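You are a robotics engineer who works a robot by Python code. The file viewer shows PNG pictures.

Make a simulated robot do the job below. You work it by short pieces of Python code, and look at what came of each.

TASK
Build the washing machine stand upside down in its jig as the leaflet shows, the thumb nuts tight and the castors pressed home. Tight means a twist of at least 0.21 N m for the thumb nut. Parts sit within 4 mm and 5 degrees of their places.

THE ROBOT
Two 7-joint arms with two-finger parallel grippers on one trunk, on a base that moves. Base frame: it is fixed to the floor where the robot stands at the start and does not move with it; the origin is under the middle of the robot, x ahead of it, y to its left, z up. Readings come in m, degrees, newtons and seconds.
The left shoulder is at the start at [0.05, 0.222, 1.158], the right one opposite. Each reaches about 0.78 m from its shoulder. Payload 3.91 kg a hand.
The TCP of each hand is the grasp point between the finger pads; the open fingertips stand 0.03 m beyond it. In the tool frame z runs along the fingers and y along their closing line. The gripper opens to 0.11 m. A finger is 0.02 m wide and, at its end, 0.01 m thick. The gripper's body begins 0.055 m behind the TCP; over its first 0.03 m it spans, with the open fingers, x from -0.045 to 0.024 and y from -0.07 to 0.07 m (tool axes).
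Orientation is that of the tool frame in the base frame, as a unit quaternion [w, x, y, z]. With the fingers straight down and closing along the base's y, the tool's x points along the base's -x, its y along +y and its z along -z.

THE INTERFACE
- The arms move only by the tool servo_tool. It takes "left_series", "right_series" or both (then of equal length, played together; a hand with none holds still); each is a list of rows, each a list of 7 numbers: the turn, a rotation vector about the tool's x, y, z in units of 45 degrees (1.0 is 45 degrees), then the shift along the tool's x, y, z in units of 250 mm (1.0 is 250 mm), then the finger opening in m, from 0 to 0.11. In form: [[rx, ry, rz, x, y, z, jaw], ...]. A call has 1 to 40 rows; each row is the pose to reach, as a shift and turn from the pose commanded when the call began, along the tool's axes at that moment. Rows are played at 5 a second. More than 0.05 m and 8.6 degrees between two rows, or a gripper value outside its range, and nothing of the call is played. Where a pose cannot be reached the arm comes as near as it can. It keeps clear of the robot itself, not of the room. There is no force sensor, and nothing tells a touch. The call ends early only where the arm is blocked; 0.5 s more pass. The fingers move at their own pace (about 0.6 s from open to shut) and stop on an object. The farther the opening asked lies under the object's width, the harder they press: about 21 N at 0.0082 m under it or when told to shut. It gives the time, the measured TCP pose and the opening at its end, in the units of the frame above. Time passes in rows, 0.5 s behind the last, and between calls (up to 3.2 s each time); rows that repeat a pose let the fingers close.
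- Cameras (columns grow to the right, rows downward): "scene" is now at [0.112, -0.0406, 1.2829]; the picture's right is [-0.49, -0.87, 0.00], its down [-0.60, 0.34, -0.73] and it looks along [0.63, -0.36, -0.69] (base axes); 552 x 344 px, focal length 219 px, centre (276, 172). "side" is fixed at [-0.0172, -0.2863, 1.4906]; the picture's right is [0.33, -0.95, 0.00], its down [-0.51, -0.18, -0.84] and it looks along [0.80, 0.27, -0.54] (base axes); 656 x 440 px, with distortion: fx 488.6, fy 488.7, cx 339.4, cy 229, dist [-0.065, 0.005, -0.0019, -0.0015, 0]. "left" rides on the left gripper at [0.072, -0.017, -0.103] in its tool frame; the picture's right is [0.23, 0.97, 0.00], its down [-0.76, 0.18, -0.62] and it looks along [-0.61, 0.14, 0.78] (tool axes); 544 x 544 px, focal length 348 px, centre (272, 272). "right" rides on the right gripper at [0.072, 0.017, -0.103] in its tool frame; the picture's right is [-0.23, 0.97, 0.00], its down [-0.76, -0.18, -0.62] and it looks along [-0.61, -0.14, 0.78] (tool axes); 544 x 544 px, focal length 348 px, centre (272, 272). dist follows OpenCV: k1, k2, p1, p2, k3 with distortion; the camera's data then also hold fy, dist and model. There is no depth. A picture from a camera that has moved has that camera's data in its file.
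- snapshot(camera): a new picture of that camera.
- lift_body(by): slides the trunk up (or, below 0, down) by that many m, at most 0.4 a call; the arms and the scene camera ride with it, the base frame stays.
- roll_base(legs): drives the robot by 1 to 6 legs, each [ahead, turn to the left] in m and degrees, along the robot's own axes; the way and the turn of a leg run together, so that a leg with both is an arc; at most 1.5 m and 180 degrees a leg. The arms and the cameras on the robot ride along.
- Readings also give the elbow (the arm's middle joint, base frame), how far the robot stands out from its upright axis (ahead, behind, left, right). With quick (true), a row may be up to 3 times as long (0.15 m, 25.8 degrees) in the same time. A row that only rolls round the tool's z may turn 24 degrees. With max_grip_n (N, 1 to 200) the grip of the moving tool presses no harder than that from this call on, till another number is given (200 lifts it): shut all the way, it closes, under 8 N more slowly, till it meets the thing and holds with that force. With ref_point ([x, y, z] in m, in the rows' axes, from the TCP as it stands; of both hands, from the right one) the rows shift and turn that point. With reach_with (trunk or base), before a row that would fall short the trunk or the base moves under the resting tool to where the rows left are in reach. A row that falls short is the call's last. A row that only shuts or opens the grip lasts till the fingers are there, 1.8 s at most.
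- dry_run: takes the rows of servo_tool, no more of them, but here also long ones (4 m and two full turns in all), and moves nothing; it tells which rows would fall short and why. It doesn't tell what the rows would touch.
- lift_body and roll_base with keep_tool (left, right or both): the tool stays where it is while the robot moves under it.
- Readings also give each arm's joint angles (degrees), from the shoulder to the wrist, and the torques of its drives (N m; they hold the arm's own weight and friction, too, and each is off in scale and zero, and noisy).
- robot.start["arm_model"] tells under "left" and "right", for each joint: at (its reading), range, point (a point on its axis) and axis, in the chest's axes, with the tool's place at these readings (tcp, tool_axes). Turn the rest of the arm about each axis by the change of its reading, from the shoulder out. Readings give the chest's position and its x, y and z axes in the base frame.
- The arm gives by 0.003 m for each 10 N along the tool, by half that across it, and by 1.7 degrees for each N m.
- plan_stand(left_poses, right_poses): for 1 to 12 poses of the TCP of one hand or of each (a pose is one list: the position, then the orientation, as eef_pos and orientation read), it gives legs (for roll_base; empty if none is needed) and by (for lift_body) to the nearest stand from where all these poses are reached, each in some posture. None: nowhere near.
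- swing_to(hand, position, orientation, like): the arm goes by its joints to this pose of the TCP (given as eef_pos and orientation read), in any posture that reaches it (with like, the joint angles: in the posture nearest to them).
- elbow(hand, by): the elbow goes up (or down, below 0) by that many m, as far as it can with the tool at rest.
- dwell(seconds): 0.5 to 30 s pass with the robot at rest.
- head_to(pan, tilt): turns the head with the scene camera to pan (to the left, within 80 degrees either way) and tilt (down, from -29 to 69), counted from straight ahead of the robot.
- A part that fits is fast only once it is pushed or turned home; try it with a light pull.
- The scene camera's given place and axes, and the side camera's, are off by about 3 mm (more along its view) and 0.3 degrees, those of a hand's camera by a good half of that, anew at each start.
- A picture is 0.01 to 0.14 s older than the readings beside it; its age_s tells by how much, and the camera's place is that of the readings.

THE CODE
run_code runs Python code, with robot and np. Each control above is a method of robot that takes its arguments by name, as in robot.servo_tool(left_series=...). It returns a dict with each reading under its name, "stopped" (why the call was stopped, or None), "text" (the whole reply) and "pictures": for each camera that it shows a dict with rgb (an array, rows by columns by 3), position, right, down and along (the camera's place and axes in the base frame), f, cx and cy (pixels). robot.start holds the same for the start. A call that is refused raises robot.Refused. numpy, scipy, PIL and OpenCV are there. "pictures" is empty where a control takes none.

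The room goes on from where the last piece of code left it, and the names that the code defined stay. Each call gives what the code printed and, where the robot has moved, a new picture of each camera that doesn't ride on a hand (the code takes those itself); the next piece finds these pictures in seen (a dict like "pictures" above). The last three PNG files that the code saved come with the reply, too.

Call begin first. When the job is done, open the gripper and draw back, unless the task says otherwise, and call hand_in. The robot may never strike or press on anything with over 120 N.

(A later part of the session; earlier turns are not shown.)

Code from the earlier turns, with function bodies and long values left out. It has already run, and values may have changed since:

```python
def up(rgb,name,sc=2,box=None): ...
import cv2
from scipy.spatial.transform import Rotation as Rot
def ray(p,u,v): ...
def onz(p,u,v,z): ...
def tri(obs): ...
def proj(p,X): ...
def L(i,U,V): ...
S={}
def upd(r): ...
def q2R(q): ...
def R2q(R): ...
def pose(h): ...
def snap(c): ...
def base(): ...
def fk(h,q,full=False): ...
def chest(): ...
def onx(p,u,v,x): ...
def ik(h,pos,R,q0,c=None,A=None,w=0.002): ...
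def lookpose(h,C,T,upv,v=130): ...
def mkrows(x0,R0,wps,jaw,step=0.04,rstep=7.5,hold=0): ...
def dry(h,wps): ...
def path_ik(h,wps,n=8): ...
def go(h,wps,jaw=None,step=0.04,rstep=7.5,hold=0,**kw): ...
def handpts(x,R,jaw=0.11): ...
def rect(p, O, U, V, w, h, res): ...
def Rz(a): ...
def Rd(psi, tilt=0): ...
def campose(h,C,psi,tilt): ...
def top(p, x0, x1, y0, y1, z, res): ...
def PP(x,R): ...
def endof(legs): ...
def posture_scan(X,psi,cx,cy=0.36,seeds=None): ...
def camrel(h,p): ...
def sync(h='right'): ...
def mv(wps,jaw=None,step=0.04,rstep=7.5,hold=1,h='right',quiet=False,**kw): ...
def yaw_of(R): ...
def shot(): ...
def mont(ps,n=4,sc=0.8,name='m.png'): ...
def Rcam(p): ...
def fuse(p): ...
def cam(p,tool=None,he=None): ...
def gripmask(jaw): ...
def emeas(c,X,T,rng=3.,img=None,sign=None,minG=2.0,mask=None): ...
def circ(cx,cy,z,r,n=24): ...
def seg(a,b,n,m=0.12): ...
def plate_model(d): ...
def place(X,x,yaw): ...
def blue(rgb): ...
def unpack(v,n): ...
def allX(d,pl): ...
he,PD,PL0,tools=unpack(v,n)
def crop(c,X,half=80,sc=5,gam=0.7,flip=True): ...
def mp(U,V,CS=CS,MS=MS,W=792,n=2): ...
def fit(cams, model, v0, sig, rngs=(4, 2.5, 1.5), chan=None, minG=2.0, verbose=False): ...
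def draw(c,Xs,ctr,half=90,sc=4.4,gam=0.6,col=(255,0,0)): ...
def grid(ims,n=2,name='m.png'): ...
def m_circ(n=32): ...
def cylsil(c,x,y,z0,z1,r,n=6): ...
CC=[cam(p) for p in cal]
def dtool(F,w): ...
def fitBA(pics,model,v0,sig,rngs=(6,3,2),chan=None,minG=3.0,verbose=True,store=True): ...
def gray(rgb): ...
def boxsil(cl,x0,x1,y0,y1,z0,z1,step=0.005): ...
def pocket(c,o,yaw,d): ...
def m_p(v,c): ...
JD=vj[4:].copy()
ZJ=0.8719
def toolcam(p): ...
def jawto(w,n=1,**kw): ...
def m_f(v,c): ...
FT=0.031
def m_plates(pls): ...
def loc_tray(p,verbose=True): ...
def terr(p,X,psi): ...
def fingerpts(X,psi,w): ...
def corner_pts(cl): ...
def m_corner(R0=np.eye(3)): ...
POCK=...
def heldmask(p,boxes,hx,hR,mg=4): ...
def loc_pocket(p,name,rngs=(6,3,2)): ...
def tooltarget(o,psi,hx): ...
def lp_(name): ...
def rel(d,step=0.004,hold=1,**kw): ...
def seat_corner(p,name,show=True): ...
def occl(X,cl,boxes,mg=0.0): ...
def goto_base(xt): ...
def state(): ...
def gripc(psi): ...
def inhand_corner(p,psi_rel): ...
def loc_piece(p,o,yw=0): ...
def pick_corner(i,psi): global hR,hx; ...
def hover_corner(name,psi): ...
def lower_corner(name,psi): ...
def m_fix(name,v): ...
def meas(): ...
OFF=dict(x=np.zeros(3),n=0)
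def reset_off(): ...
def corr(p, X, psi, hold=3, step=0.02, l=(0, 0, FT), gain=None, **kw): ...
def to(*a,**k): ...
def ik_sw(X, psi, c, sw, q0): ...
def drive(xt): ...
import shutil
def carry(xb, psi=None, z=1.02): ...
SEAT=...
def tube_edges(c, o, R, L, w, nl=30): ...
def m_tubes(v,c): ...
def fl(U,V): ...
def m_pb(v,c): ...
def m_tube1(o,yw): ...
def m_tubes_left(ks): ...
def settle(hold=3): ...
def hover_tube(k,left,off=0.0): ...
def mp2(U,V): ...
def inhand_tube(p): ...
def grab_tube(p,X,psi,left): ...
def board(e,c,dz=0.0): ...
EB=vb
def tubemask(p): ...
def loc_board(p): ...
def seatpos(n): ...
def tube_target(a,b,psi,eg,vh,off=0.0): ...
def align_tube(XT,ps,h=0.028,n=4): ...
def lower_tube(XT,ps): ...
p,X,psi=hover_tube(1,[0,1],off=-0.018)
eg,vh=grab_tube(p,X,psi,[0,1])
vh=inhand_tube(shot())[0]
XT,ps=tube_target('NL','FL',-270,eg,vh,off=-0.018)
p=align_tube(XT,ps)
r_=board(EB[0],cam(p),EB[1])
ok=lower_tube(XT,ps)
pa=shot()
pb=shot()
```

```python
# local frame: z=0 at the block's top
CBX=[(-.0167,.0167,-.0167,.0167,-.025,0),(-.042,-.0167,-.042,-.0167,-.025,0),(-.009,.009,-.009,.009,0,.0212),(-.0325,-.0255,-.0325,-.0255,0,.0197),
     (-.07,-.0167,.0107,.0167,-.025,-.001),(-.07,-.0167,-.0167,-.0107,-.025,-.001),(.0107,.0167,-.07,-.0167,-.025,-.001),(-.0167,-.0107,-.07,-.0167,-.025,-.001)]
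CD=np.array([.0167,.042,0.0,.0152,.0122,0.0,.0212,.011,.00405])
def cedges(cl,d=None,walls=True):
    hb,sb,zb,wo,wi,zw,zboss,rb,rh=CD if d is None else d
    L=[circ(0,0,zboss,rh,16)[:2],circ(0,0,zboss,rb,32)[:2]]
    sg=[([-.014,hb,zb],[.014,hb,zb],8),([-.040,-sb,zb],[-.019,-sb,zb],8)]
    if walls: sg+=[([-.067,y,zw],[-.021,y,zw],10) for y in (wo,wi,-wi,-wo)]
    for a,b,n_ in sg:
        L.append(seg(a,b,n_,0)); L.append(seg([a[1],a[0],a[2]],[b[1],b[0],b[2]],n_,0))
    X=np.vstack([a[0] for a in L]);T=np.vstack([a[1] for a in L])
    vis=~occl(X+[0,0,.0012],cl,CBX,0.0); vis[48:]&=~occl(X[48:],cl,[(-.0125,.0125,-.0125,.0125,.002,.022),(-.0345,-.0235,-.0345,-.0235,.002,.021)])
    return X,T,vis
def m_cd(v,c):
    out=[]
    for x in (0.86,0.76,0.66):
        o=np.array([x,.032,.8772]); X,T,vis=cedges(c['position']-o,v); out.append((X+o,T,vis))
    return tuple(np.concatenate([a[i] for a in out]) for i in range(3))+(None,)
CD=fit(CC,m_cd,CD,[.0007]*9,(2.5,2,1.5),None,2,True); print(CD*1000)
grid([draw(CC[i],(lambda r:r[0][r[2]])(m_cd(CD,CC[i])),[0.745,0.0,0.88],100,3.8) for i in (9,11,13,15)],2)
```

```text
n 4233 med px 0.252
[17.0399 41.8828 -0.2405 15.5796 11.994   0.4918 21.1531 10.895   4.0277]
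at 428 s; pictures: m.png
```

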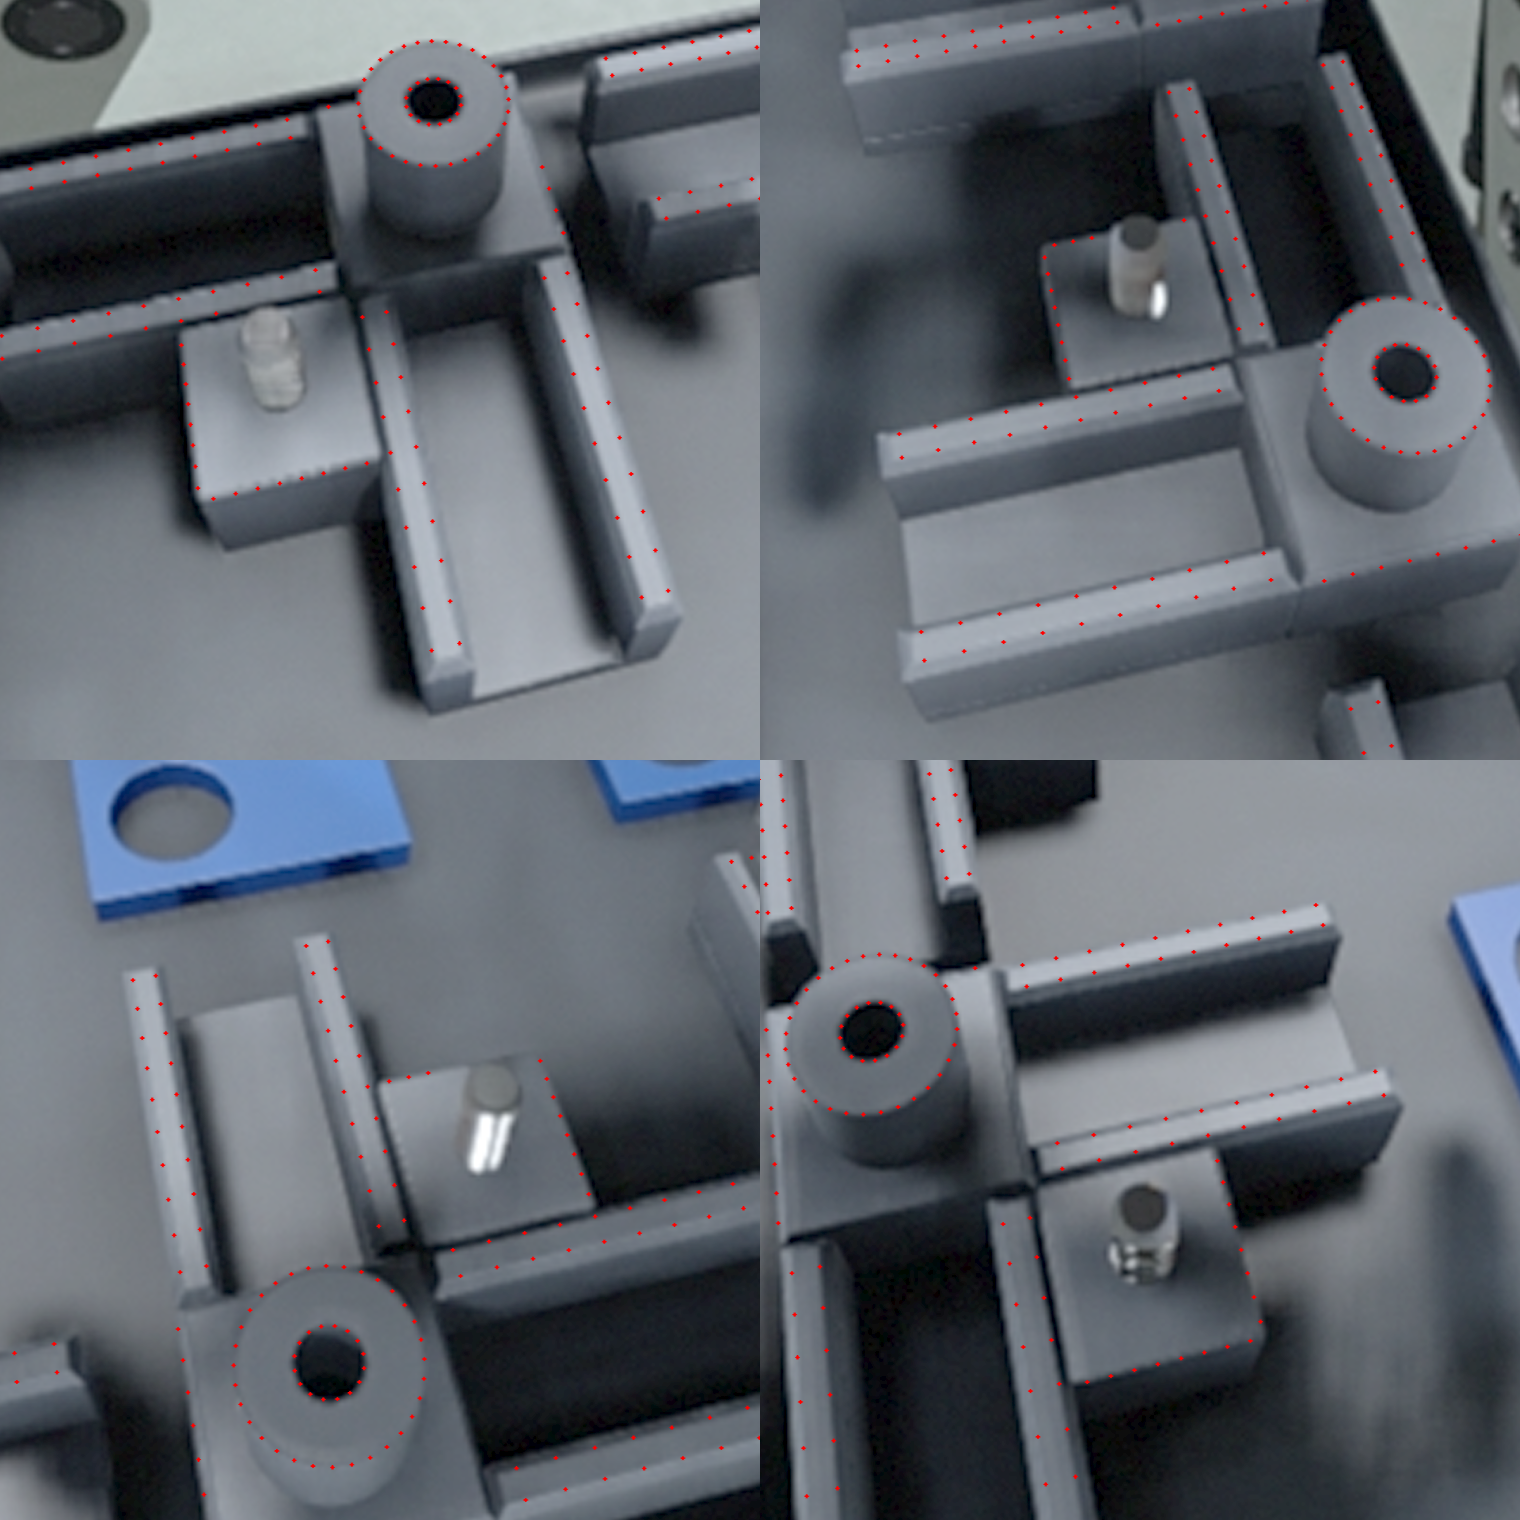

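```python
ZB=ZJ+0.0247
def m_seat(name,tubes=(1,1),walls=True):
    o,yw=POCK[name]; R0=Rz(yw)
    def m(v,c):
        X,T,vis,sg=pocket(c,o,yw,JD); R=Rz(yw+v[3]); oo=np.array([o[0]+v[0],o[1]+v[1],ZB+v[2]])
        cl=R.T@(c['position']-oo); bx=CBX+([(-.3,-.018,-.01,.01,-.02,0)] if tubes[0] else [])+([(-.01,.01,-.3,-.018,-.02,0)] if tubes[1] else [])
        vis=vis&~occl((X-oo)@R,cl,bx+[(-.012,.012,-.012,.012,0,.022),(-.07,0,-.017,.017,-.025,-.019),(-.017,.017,-.07,0,-.025,-.019)],0.002)
        X2,T2,v2=cedges(cl,None,walls); Xs=[X,X2@R.T+oo];Ts=[T,T2@R.T];V=[vis,v2]
        for k in (0,1):
            if not tubes[k]: continue
            e,la,zt=v[4+3*k:7+3*k]; ot=np.array([o[0],o[1],ZB-.0006+zt])
            A=[seg([-e,la-.007,0],[-e,la+.007,0],8,0),seg([-e-.004,la+.0096,0],[-e-.075,la+.0096,0],12,0),seg([-e-.004,la-.0096,0],[-e-.075,la-.0096,0],12,0)]
            Xt=np.vstack([a[0] for a in A]);Tt=np.vstack([a[1] for a in A])
            if k: Xt=Xt[:,[1,0,2]];Tt=Tt[:,[1,0,2]]
            Xt=Xt@R0.T+ot; Xs.append(Xt);Ts.append(Tt@R0.T);V.append(~occl((Xt-oo)@R,cl,[(-.0125,.0125,-.0125,.0125,.002,.022),(-.0345,-.0235,-.0345,-.0235,.002,.021)]))
        return np.vstack(Xs),np.vstack(Ts),np.concatenate(V),None
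    return m
def survey(name,psis,tubes=(1,1),z=0.985,e0=(.02,.02),extra=()):
    o,yw=POCK[name]; ctr=o+Rz(yw)@[-.025,-.025,0]; ps=[]
    for psi in psis:
        to(np.array([ctr[0],ctr[1],z])-Rz(psi)@[0.01,0,0],psi,jaw=0.11,hold=3); ps.append(shot())
    ps+=list(extra)
    return survey_fit(name,ps,tubes,e0),ps
def survey_fit(name,ps,tubes=(1,1),e0=(.02,.02)):
    o,yw=POCK[name]; ctr=o+Rz(yw)@[-.025,-.025,0]; m=m_seat(name,tubes)
    v=fitBA(ps,m,[0,0,0,0,e0[0],0,0,e0[1],0,0],[.001,.001,.001,1]+[.003,.001,.001]*2,(5,3,2,1.5),None,2)
    print(name,'corner mm',(v[:3]*1000).round(2),'yaw',v[3].round(2),'tubes (end,lat,z)',(v[4:]*1000).round(1))
    grid([draw(cam(p),(lambda r:r[0][r[2]])(m(v,cam(p))),ctr+[0,0,.025],115,2.3) for p in ps],3)
    return v
vNL,psNL=survey('NL',(-270,-180,-90),(0,1),e0=(.02,.018))
```

```text
n 625 med px 0.168 max dpose 1.4
NL corner mm [0.57 0.52 0.78] yaw 0.02 tubes (end,lat,z) [20.  -0.  -0.  18.8  1.   1.8]
at 435 s; pictures: scene, side, m.png
```

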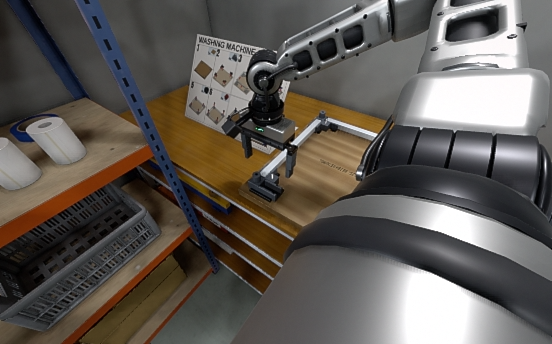

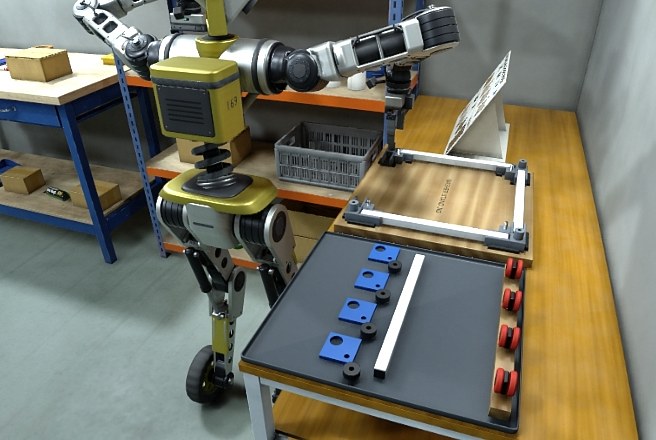

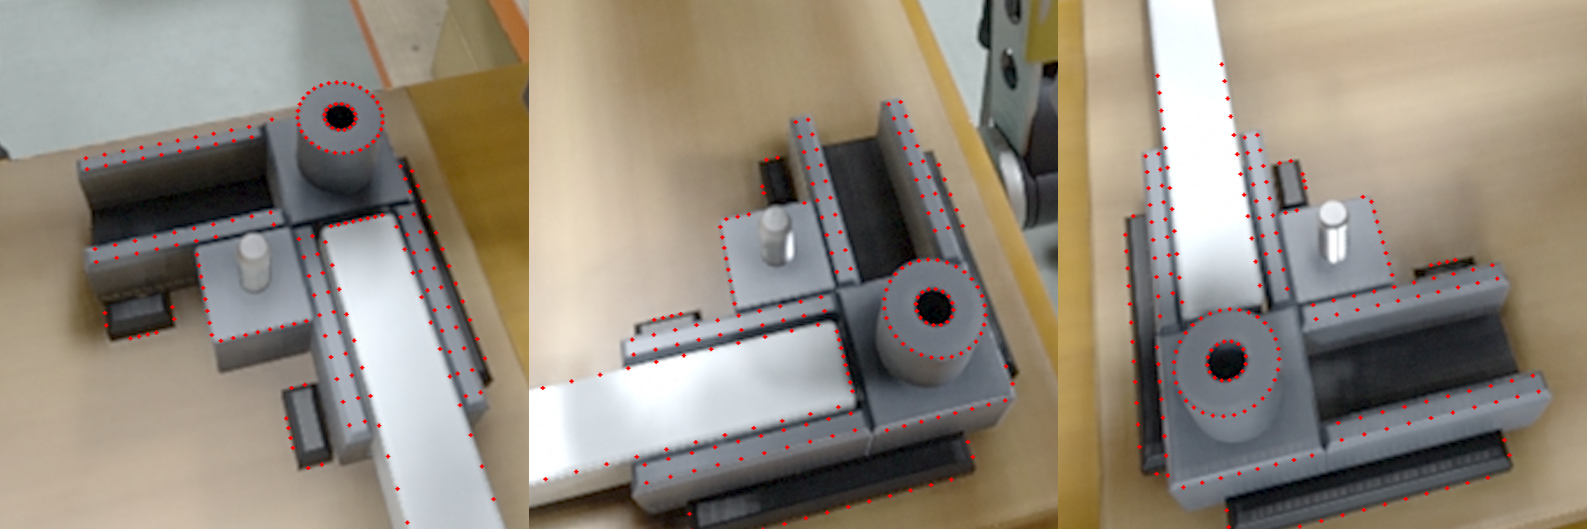

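```python
ZB=ZJ+0.0255
to([1.24,-0.15,1.0],-180,hold=0); to([1.25,-0.34,0.99],-270,hold=0)
vFL,psFL=survey('FL',(-270,-315),(1,1),e0=(.023,.021))
state()
```

```text
n 460 med px 0.186 max dpose 1.9
FL corner mm [0.2  0.43 0.16] yaw -0.12 tubes (end,lat,z) [22.6  1.   0.7 20.5 -0.8  1.3]
q [-55.9, 113.5, -0.8, 36.0, -31.9, 71.8, 82.6] elbow [ 1.13 -0.13  1.25]
at 444 s; pictures: scene, side, m.png
```

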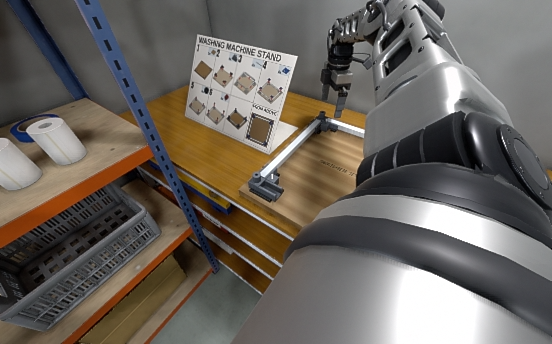

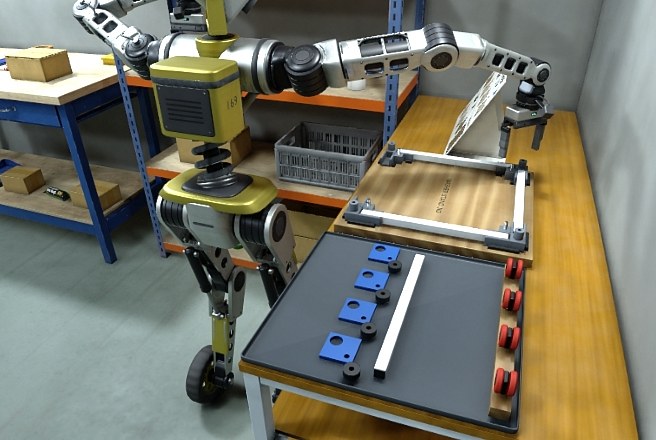

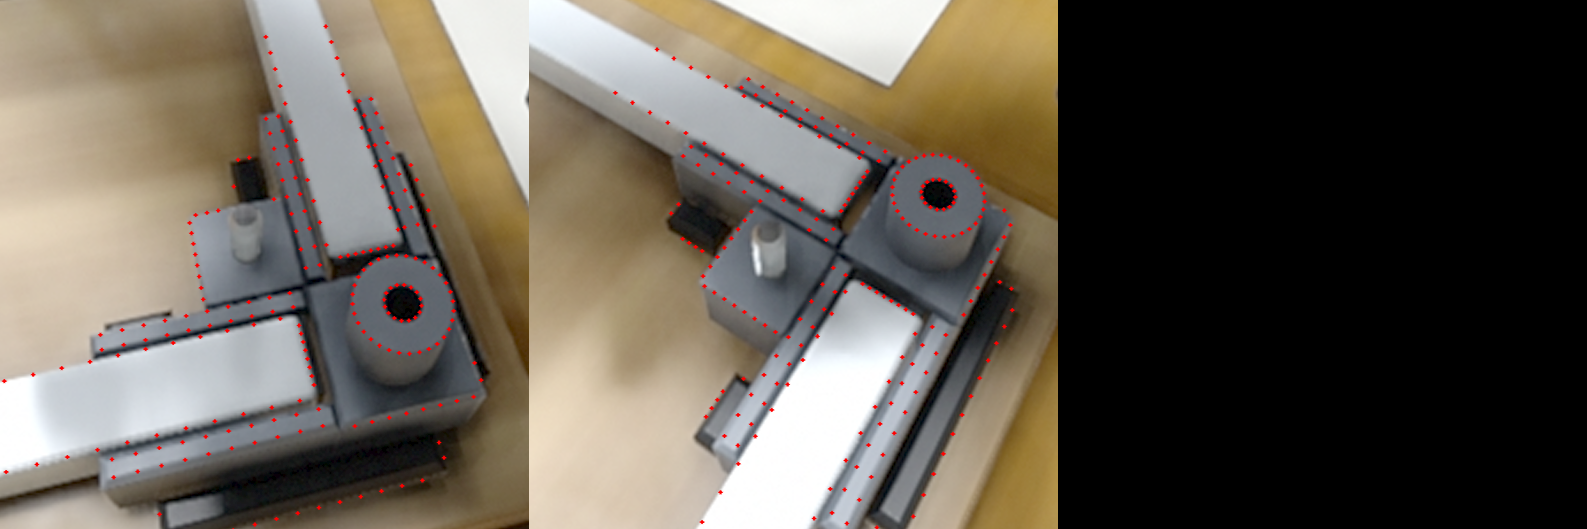

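```python
SEAT['NL']=np.array([.00057,.00052,0,0]); SEAT['FL']=np.array([.0002,.0004,0,-.1])
to([1.25,-0.33,0.99],-270,jaw=0.034,hold=0); to([1.26,-0.15,0.99],-270,hold=0)
XG=np.array([1.3297,-0.150,0.9145]); to(XG+[0,0,.06],-270); to(XG+[0,0,.022],-270,step=.01); settle()
p=loc_board(shot()); print(terr(p,XG+[0,0,.022],-270))
corr(p,XG,-270,step=.006); p=loc_board(shot()); print(terr(p,XG,-270))
jawto(0.0,3); print(S['right_width'])
pA_=shot()
rel([0,-.002,.002],hold=2); rel([0,0,-.0025],hold=2)
pB_=shot()
def imshift(a,b,box):
    g=[gray(q['rgb'])[box[1]:box[3],box[0]:box[2]] for q in (a,b)]
    return cv2.phaseCorrelate(g[0],g[1],cv2.createHanningWindow(g[0].shape[::-1],cv2.CV_32F))
print(fuse(pB_)[0]-fuse(pA_)[0])
jawto(0.034,2); rel([0,0,.07],step=.015)
vNL,psNL=survey('NL',(-270,-180),(0,1),e0=(.02,.0205))
```

```text
err [ 4.2  0.7 -0.5] [ 0.16  0.   -0.08]
n 20 med px 0.318 max dpose 0.8
(array([-0.42, -0.09, -1.38]), array([ 0.17, -0.07, -0.13]))
n 16 med px 0.292 max dpose 0.2
(array([-0.22, -0.72,  1.07]), array([ 0.17, -0.04, -0.06]))
0.0195
[-0.0003 -0.0012 -0.0002]
n 408 med px 0.176 max dpose 1.4
NL corner mm [0.51 0.55 0.03] yaw 0.08 tubes (end,lat,z) [20.   0.   0.  21.1  0.6  1. ]
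at 462 s; pictures: scene, side, m.png
```

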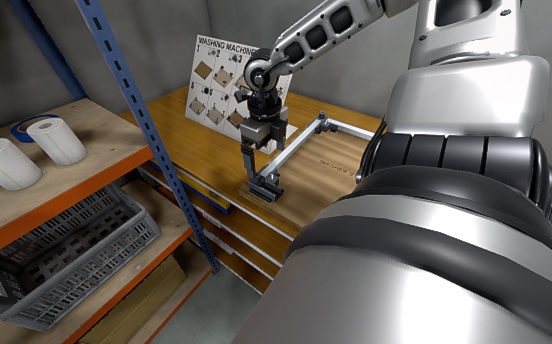

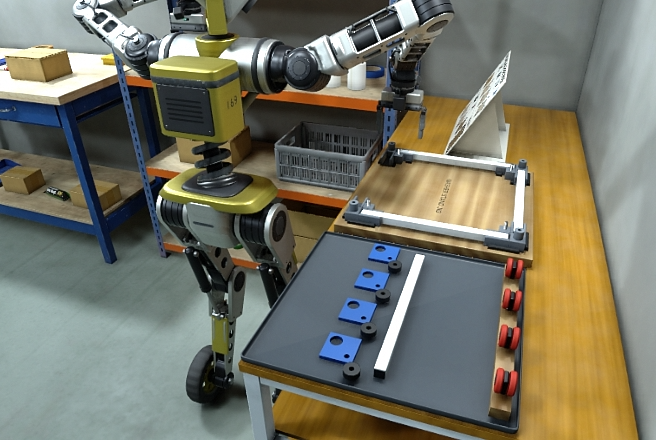

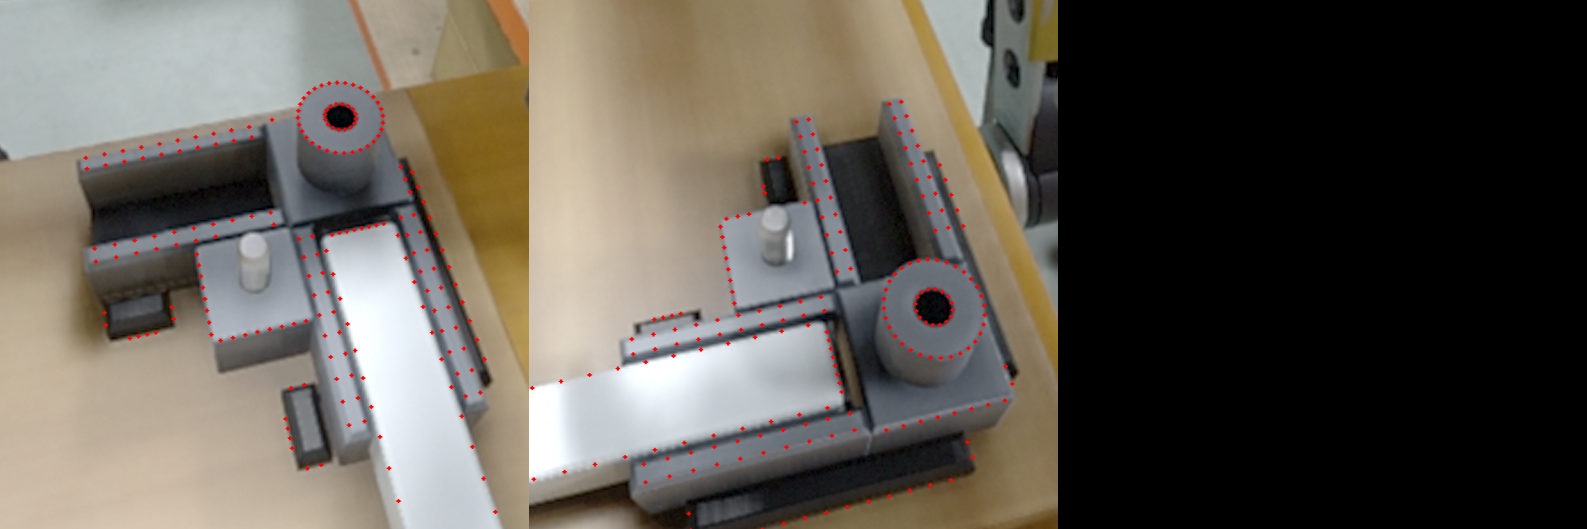

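```python
to([1.22,-0.05,1.02],-180,hold=0)
carry(0.38,-180); state()
p,X,psi=hover_tube(0,[0])
eg,vh=grab_tube(p,X,psi,[0])
carry(0.78,-180)
vh=inhand_tube(shot())[0]
XT,ps=tube_target('NR','NL',-180,eg,vh); print(XT,ps,vh)
to(XT+[0,0,.08],ps); state(); to(XT+[0,0,.028],ps,step=.012); settle()
p=align_tube(XT,ps); print(terr(p,XT+[0,0,.028],ps))
r_=board(EB[0],cam(p),EB[1]); grid([draw(cam(p),r_[0][r_[2]],XT-[0,0,.02],200,2.2)],1)
```

```text
err [-1.1 -4.3 -1. ] [ 0.23  0.11 -0.  ]
base [0.3759 0.3728 0.8   ]
q [15.0, 117.1, -41.6, 95.7, -63.9, 65.3, -14.1] elbow [ 0.42 -0.12  1.32]
q [5.0, 105.9, -37.7, 96.5, -75.3, 57.3, -3.5] elbow [ 0.44 -0.14  1.27]
n 28 med px 0.045 max dpose 0.3
(array([ 0.71,  0.03, -1.11]), array([0.01, 0.23, 0.37]))
n 25 med px 0.051 max dpose 1.0
(array([-0.06, -0.68,  0.72]), array([0.01, 0.2 , 0.32]))
n 19 med px 0.024 max dpose 0.4
(array([ 0.03, -0.56,  0.5 ]), array([0.03, 0.27, 0.32]))
n 16 med px 0.029 max dpose 0.4
at grip (array([ 0.21, -0.1 , -1.25]), array([0.06, 0.18, 0.31]))
width 0.0197
n 56 med px 0.052
in hand [0.0001 0.0148 0.2961 0.0486] 0.0197 [3.99, 12.25, 5.56, -3.06, -0.08, -0.09, -0.03]
base [ 0.7854  0.3683 -0.5   ]
n 56 med px 0.045
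[1.1389 0.0104 0.9123] -179.72520739959594 [0.0002 0.0151 0.1064 0.1362]
q [-27.9, 119.6, 9.2, 117.8, -74.6, 59.5, 32.8] elbow [ 0.92 -0.11  1.33]
n 17 med px 0.085 max dpose 0.6
n 18 med px 0.062 max dpose 0.4
   (array([ 0.13, -0.55,  0.86]), array([ 0.25,  0.06, -0.02])) 0.0
(array([ 0.13, -0.55,  0.86]), array([ 0.25,  0.06, -0.02]))
at 492 s; pictures: scene, side, m.png
```

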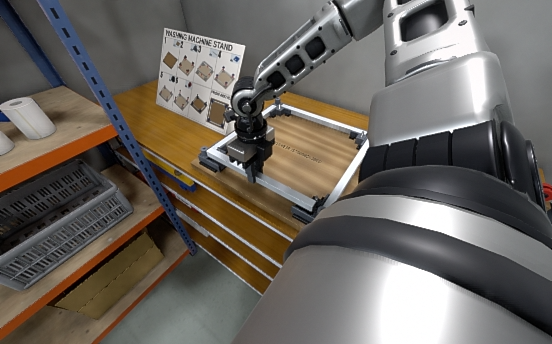

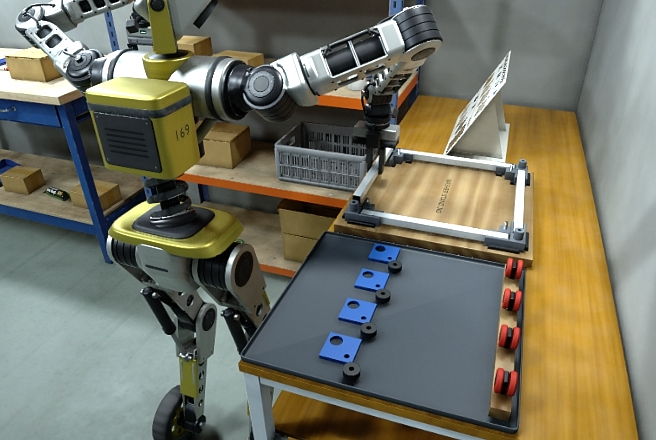

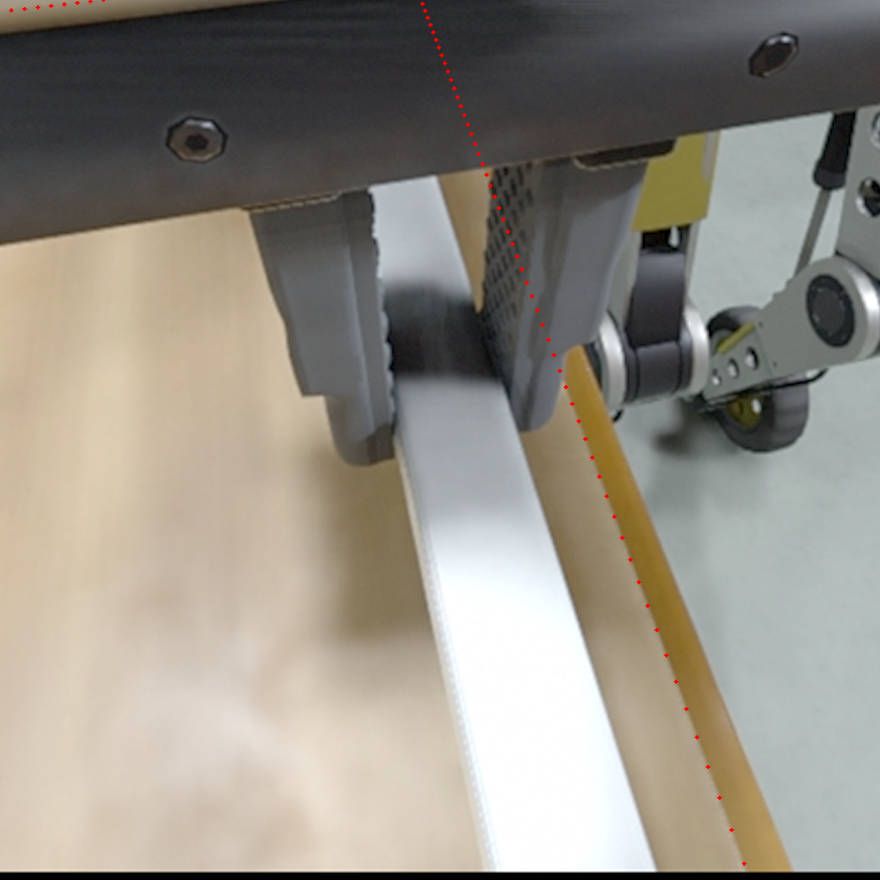

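```python
ok=lower_tube(XT,ps)
assert ok
jawto(0.034,2); rel([0,0,.07],step=.015)
to([1.05,-0.2,1.0],-180,hold=0)
vFR,psFR=survey('FR',(-180,-270,-90),(1,1),e0=(.0207,.0207)); shutil.copy('m.png','n.png')
carry(0.60,-90)
vNR,psNR=survey('NR',(-90,-180,-270),(1,1),e0=(.0207,.0207))
```

```text
n 18 med px 0.082 max dpose 0.3
0.016 (array([-0.34, -1.07,  1.65]), array([ 0.25, -0.04,  0.  ])) [8.81, 6.14, 4.4, -1.25, -0.13, 0.13, -0.04]
n 17 med px 0.142 max dpose 0.6
0.008 (array([-0.44, -0.81,  0.08]), array([ 0.25,  0.01, -0.02])) [8.27, 6.44, 4.35, -1.27, -0.16, 0.02, 0.0]
n 18 med px 0.084 max dpose 0.3
0 (array([-0.09, -0.94,  1.83]), array([ 0.14,  0.07, -0.04])) [8.22, 5.04, 3.5, -0.98, -0.17, -0.19, 0.01]
n 701 med px 0.201 max dpose 2.4
FR corner mm [-0.54  0.41  0.07] yaw -0.04 tubes (end,lat,z) [21.3 -0.7  0.9 21.5  0.9  1.3]
base [ 0.6028  0.3747 -0.2   ]
n 704 med px 0.175 max dpose 1.7
NR corner mm [-0.42 -0.03 -0.13] yaw -0.1 tubes (end,lat,z) [20.4  1.1  0.7 20.8 -0.4  0.9]
at 523 s; pictures: scene, side, n.png, m.png
```

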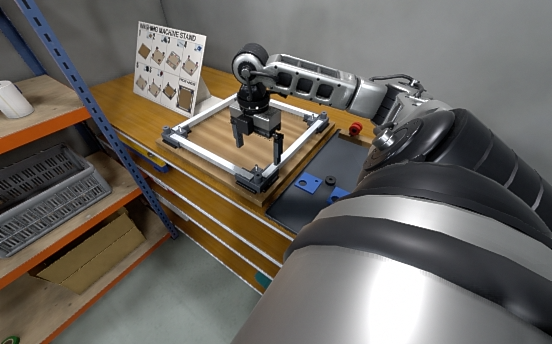

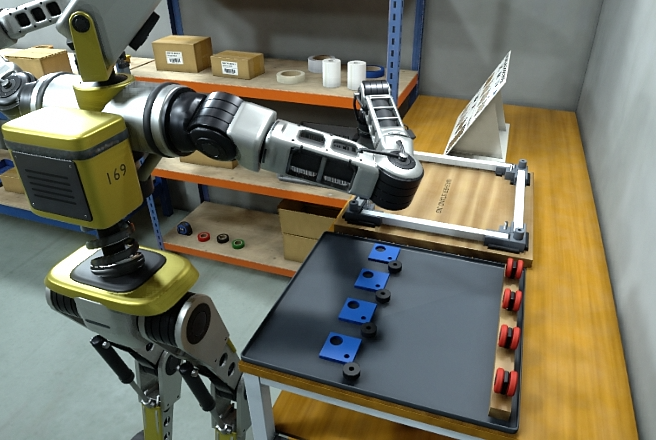

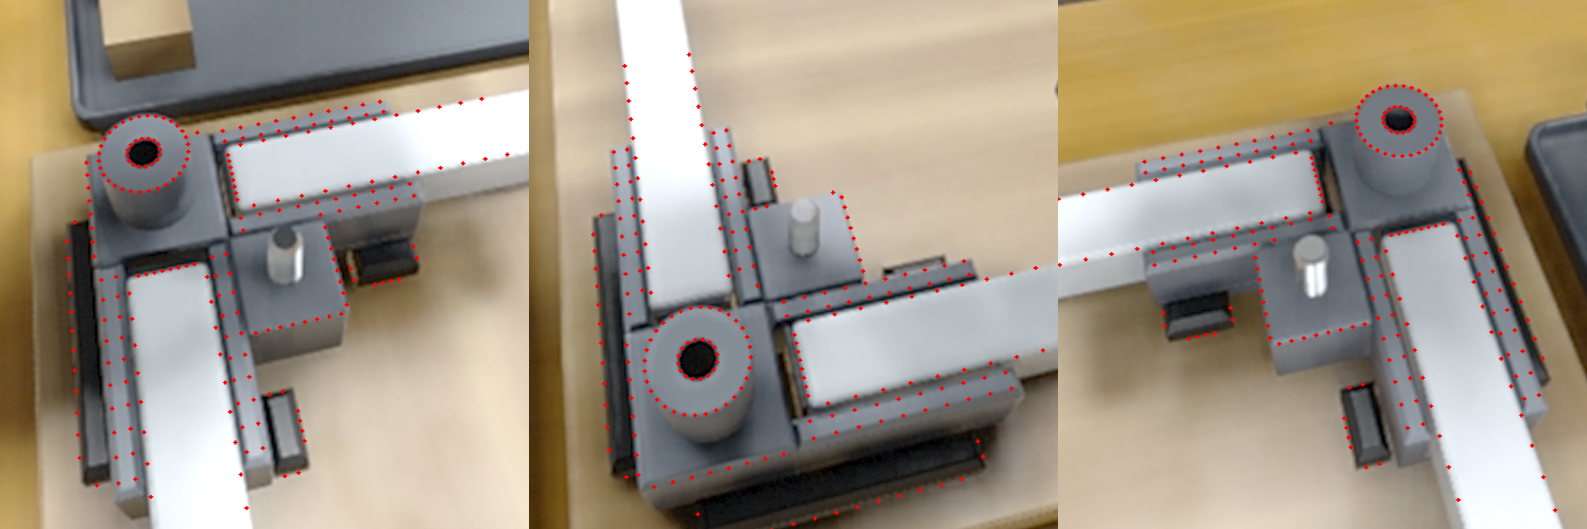

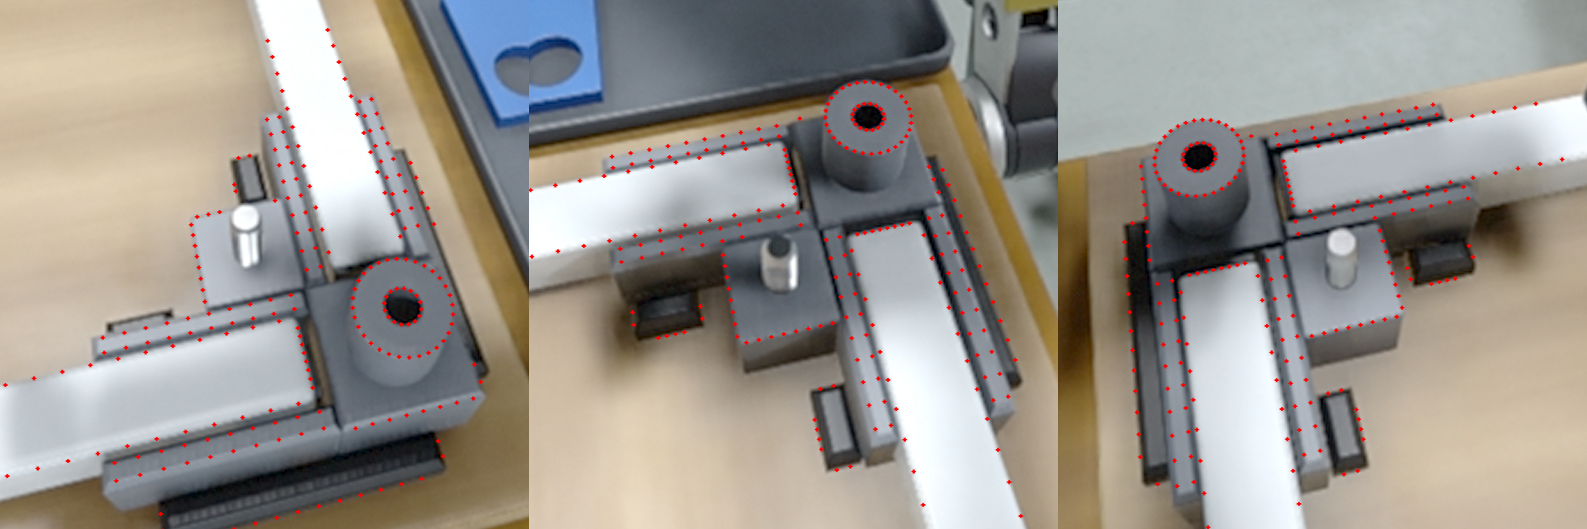

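```python
SEAT['FR']=np.array([*vFR[:2],0,vFR[3]]); SEAT['NR']=np.array([*vNR[:2],0,vNR[3]])
to([0.90,-0.05,1.0],-180,hold=0)
goto_base(0.50)
to([0.84,-0.09,0.99],-180,hold=3); p=shot(); state()
mont([psNR[0],p],2,1.45)
```

```text
base [ 0.5008  0.3702 -0.3   ]
q [14.1, 96.6, -23.2, 107.9, -86.5, 79.7, 15.0] elbow [ 0.56 -0.15  1.23]
at 529 s; pictures: scene, side, m.png
```

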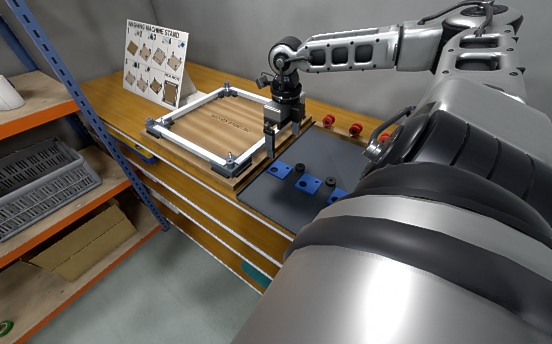

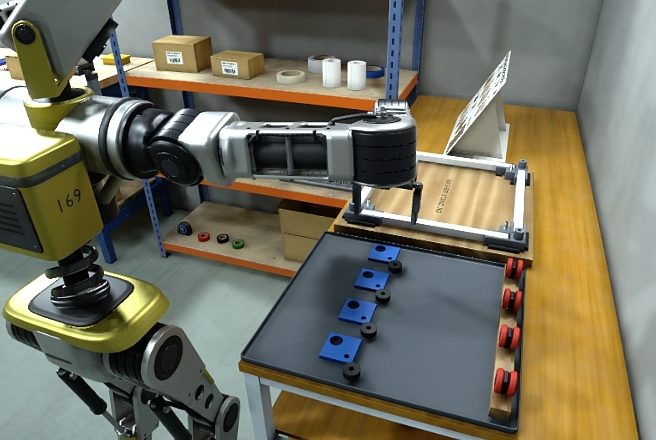

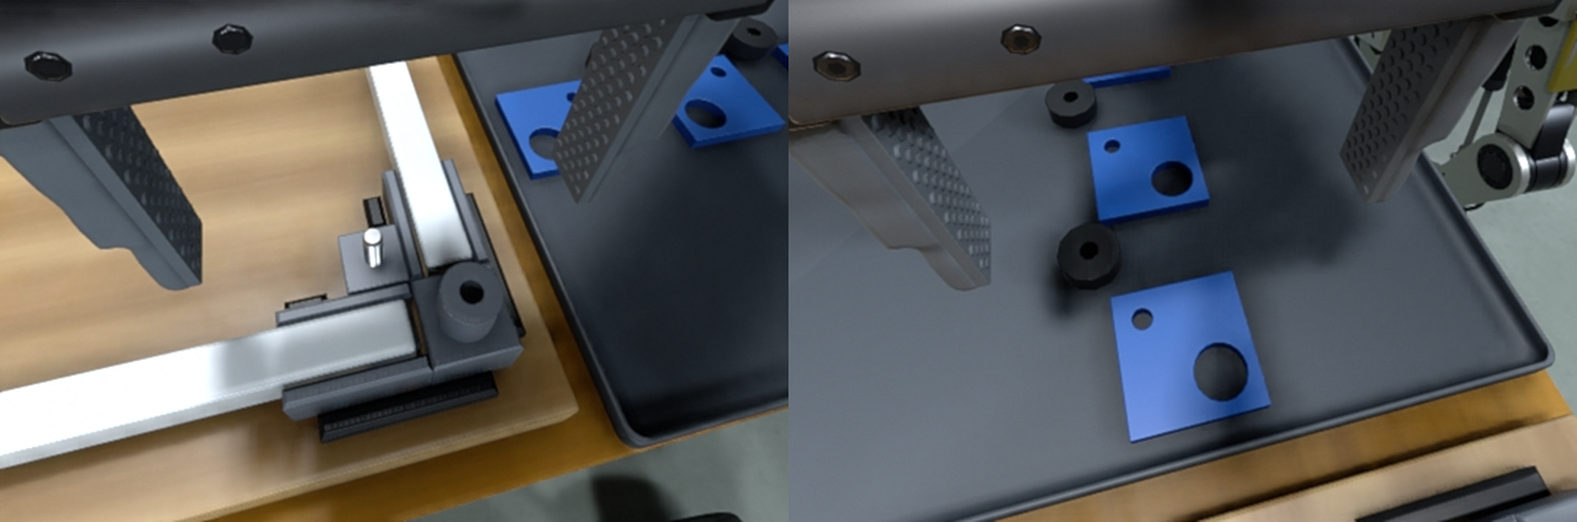

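```python
def m_pl(ks): return m_plates([PL0[k] for k in ks])
def lt(ks):
    p=shot(); fitBA([p],m_pl(ks),[],[],(6,3,2),blue,6,False); return p
X=np.array([*PL0[0][0][:2],0.8535+FT])
to(X+[0,0,.04],-180,jaw=0.068); settle()
p=lt([0,1,2,3]); print(terr(p,X+[0,0,.04],-180))
corr(p,X+[0,0,.012],-180,step=.01); p=lt([0,1,2,3]); print(terr(p,X+[0,0,.012],-180))
corr(p,X+[0,0,.002],-180,step=.005); p=lt([0,1,2,3]); print(terr(p,X+[0,0,.002],-180),S['right_joint torques'])
for i in range(3):
    rel([0,0,-.0018],hold=2); p=lt([0,1,2,3]); print(p['tool'][0][2]-FT,(p['tool'][0]-p['cmd'][0]-OFF['x'])*1000,S['right_joint torques'])
rel([0,0,.006],hold=2)
grid([draw(cam(p),None,X-[0,0,.02],170,2.5)],1)
```

```text
(array([-0.92, -0.96,  0.83]), array([-0.08, -0.01,  0.17]))
(array([1.27, 0.38, 1.35]), array([-0.07,  0.05,  0.19]))
(array([-0.25,  0.31,  0.3 ]), array([-0.02,  0.  ,  0.22])) [5.8, 11.19, 5.73, 0.56, -0.04, 0.0, 0.01]
0.8540519021477941 [-0.2219  0.2144  0.3519] [5.18, 9.89, 5.0, 0.11, -0.19, -0.22, -0.02]
0.8540639929155301 [-0.2175  0.2178  2.164 ] [4.65, 9.58, 4.19, 0.24, -0.11, -0.26, -0.01]
  err [-1.2  0.3  4.7] [0.   0.   0.23]
0.854039684641477 [-0.232   0.2311  3.9397] [3.9, 8.83, 3.95, -0.02, -0.14, -0.41, -0.02]
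at 538 s; pictures: scene, side, m.png
```

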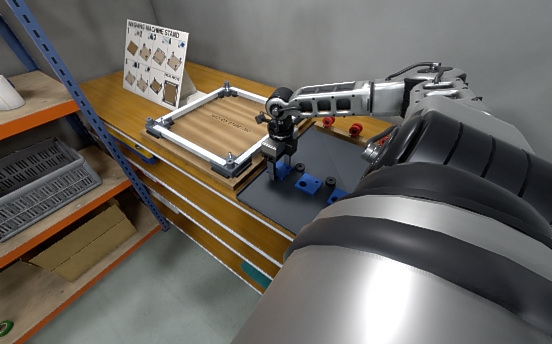

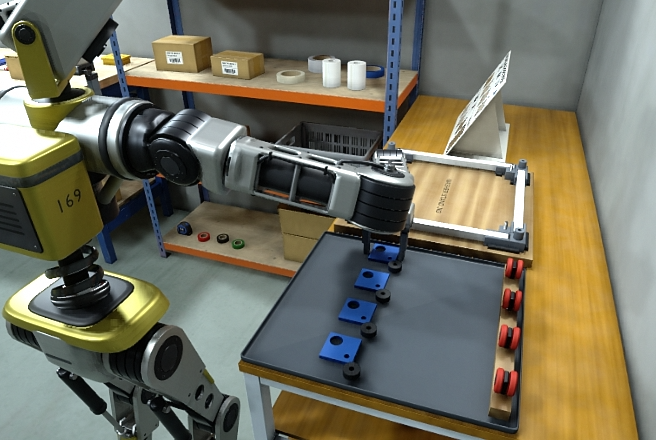

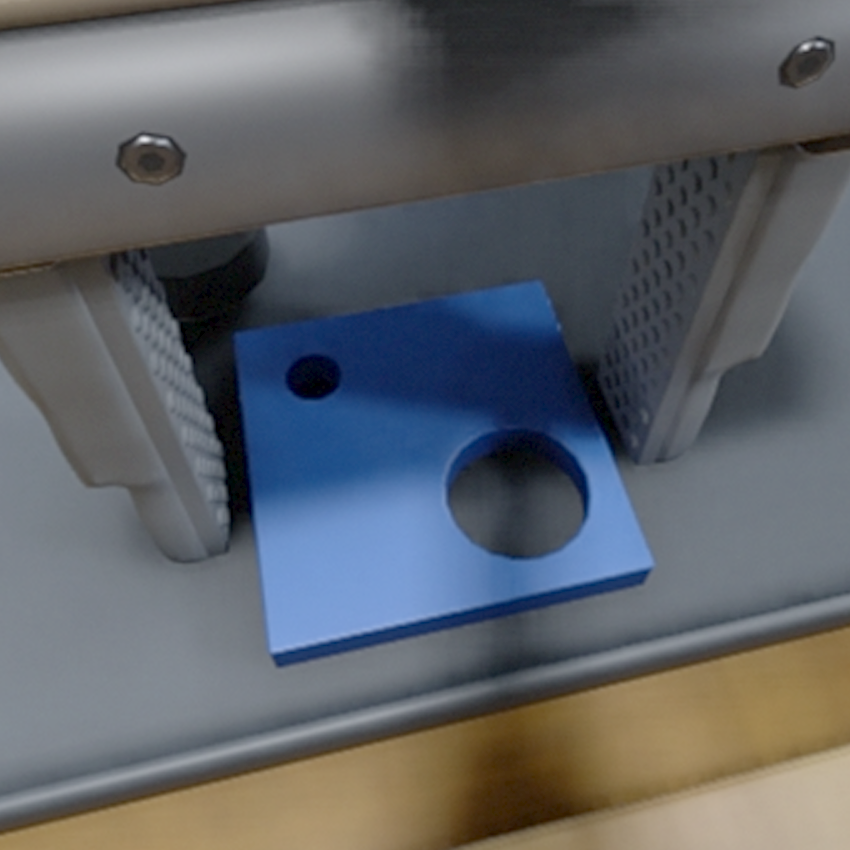

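```python
ZP=0.8857
def m_plate_free(R0):
    X0,T0,N0=plate_model(PD)
    def f(v,c):
        R=Rot.from_rotvec(np.radians(v[3:6])).as_matrix()@R0
        X=X0@R.T+v[:3]; vd=X-c['position']; vd/=np.linalg.norm(vd,axis=1)[:,None]
        far=((N0@R.T)*vd).sum(1)>-0.02
        Xb=X-R[:,2]*0.0063*(~far)[:,None]
        vis=far|((np.arange(len(X))<40)&(((N0@R.T)*vd).sum(1)<-0.1))
        return Xb,T0@R.T,vis,np.ones(len(X))
    return f
def inhand_plate(p,psi_rel,v0=None):
    c=dict(toolcam(p)); R0=Rd(psi_rel).T; f=m_plate_free(R0)
    m=np.ones((544,544),np.uint8); cv2.fillConvexPoly(m,np.array([[0,346],[544,266],[544,544],[0,544]]),0); m[:4]=0
    for s in(-1,1):
        pts=[[a,s*(p['jaw']/2+b),z] for a in(-.0115,.0115) for (b,z) in((-.001,.033),(.011,.033),(-.001,-.06),(.024,-.06))]
        cv2.fillConvexPoly(m,cv2.convexHull(proj(c,np.array(pts)).astype(np.int32)),0)
    c['mask']=m
    v=fit([c],f,[0,0,ZP-.8597,0,0,0] if v0 is None else v0,[.002,.001,.001,1,1,.5],(6,3,2),blue,5,True)
    return v,Rot.from_rotvec(np.radians(v[3:6])).as_matrix()@R0,f,c
def pick_plate(k,psi,ks,hover=True):
    X=np.array([*PL0[k][0][:2],ZP])
    if hover:
        to(X+[0,0,.09],psi,jaw=0.068,hold=0); to(X+[0,0,.03],psi); settle(); state()
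        p=lt(ks); e=terr(p,X+[0,0,.03],psi); print(e); assert np.abs(e[0]).max()<5
    else: p=lt(ks)
    corr(p,X+[0,0,.009],psi,step=.007); p=lt(ks); e=terr(p,X+[0,0,.009],psi); print(e); assert np.abs(e[0]).max()<2.5
    for i in range(3):
        corr(p,X,psi,step=.004); p=lt(ks); e=terr(p,X,psi); print('at grip',e)
        if e[0][2]<0.7: break
        corr(p,X+[0,0,.004],psi,step=.004)
    jawto(0.048,3); print('width',S['right_width']); assert 0.056<S['right_width']<0.061
    rel([0,0,.02],step=.005,hold=0); rel([0,0,.07],step=.02,hold=2)
    q=shot(); v,R,f,c=inhand_plate(q,psi); print('in hand',(v[:3]*1000).round(2),v[3:].round(2),S['right_width'])
    r_=f(v,c); grid([draw(c,r_[0][r_[2]],[0.005,0,.025],130,3)],1)
    return v,R
vp,Rp=pick_plate(0,-180,[0,1,2,3],hover=False)
```

```text
(array([-0.46, -0.26, -0.41]), array([-0.06, -0.03,  0.23]))
at grip (array([ 0.04,  0.56, -0.57]), array([-0.  ,  0.03,  0.2 ]))
width 0.0583
n 30 med px 0.086
in hand [-0.01 -0.04 25.36] [ 0.09 -0.06  0.06] 0.0583
at 544 s; pictures: scene, side, m.png
```

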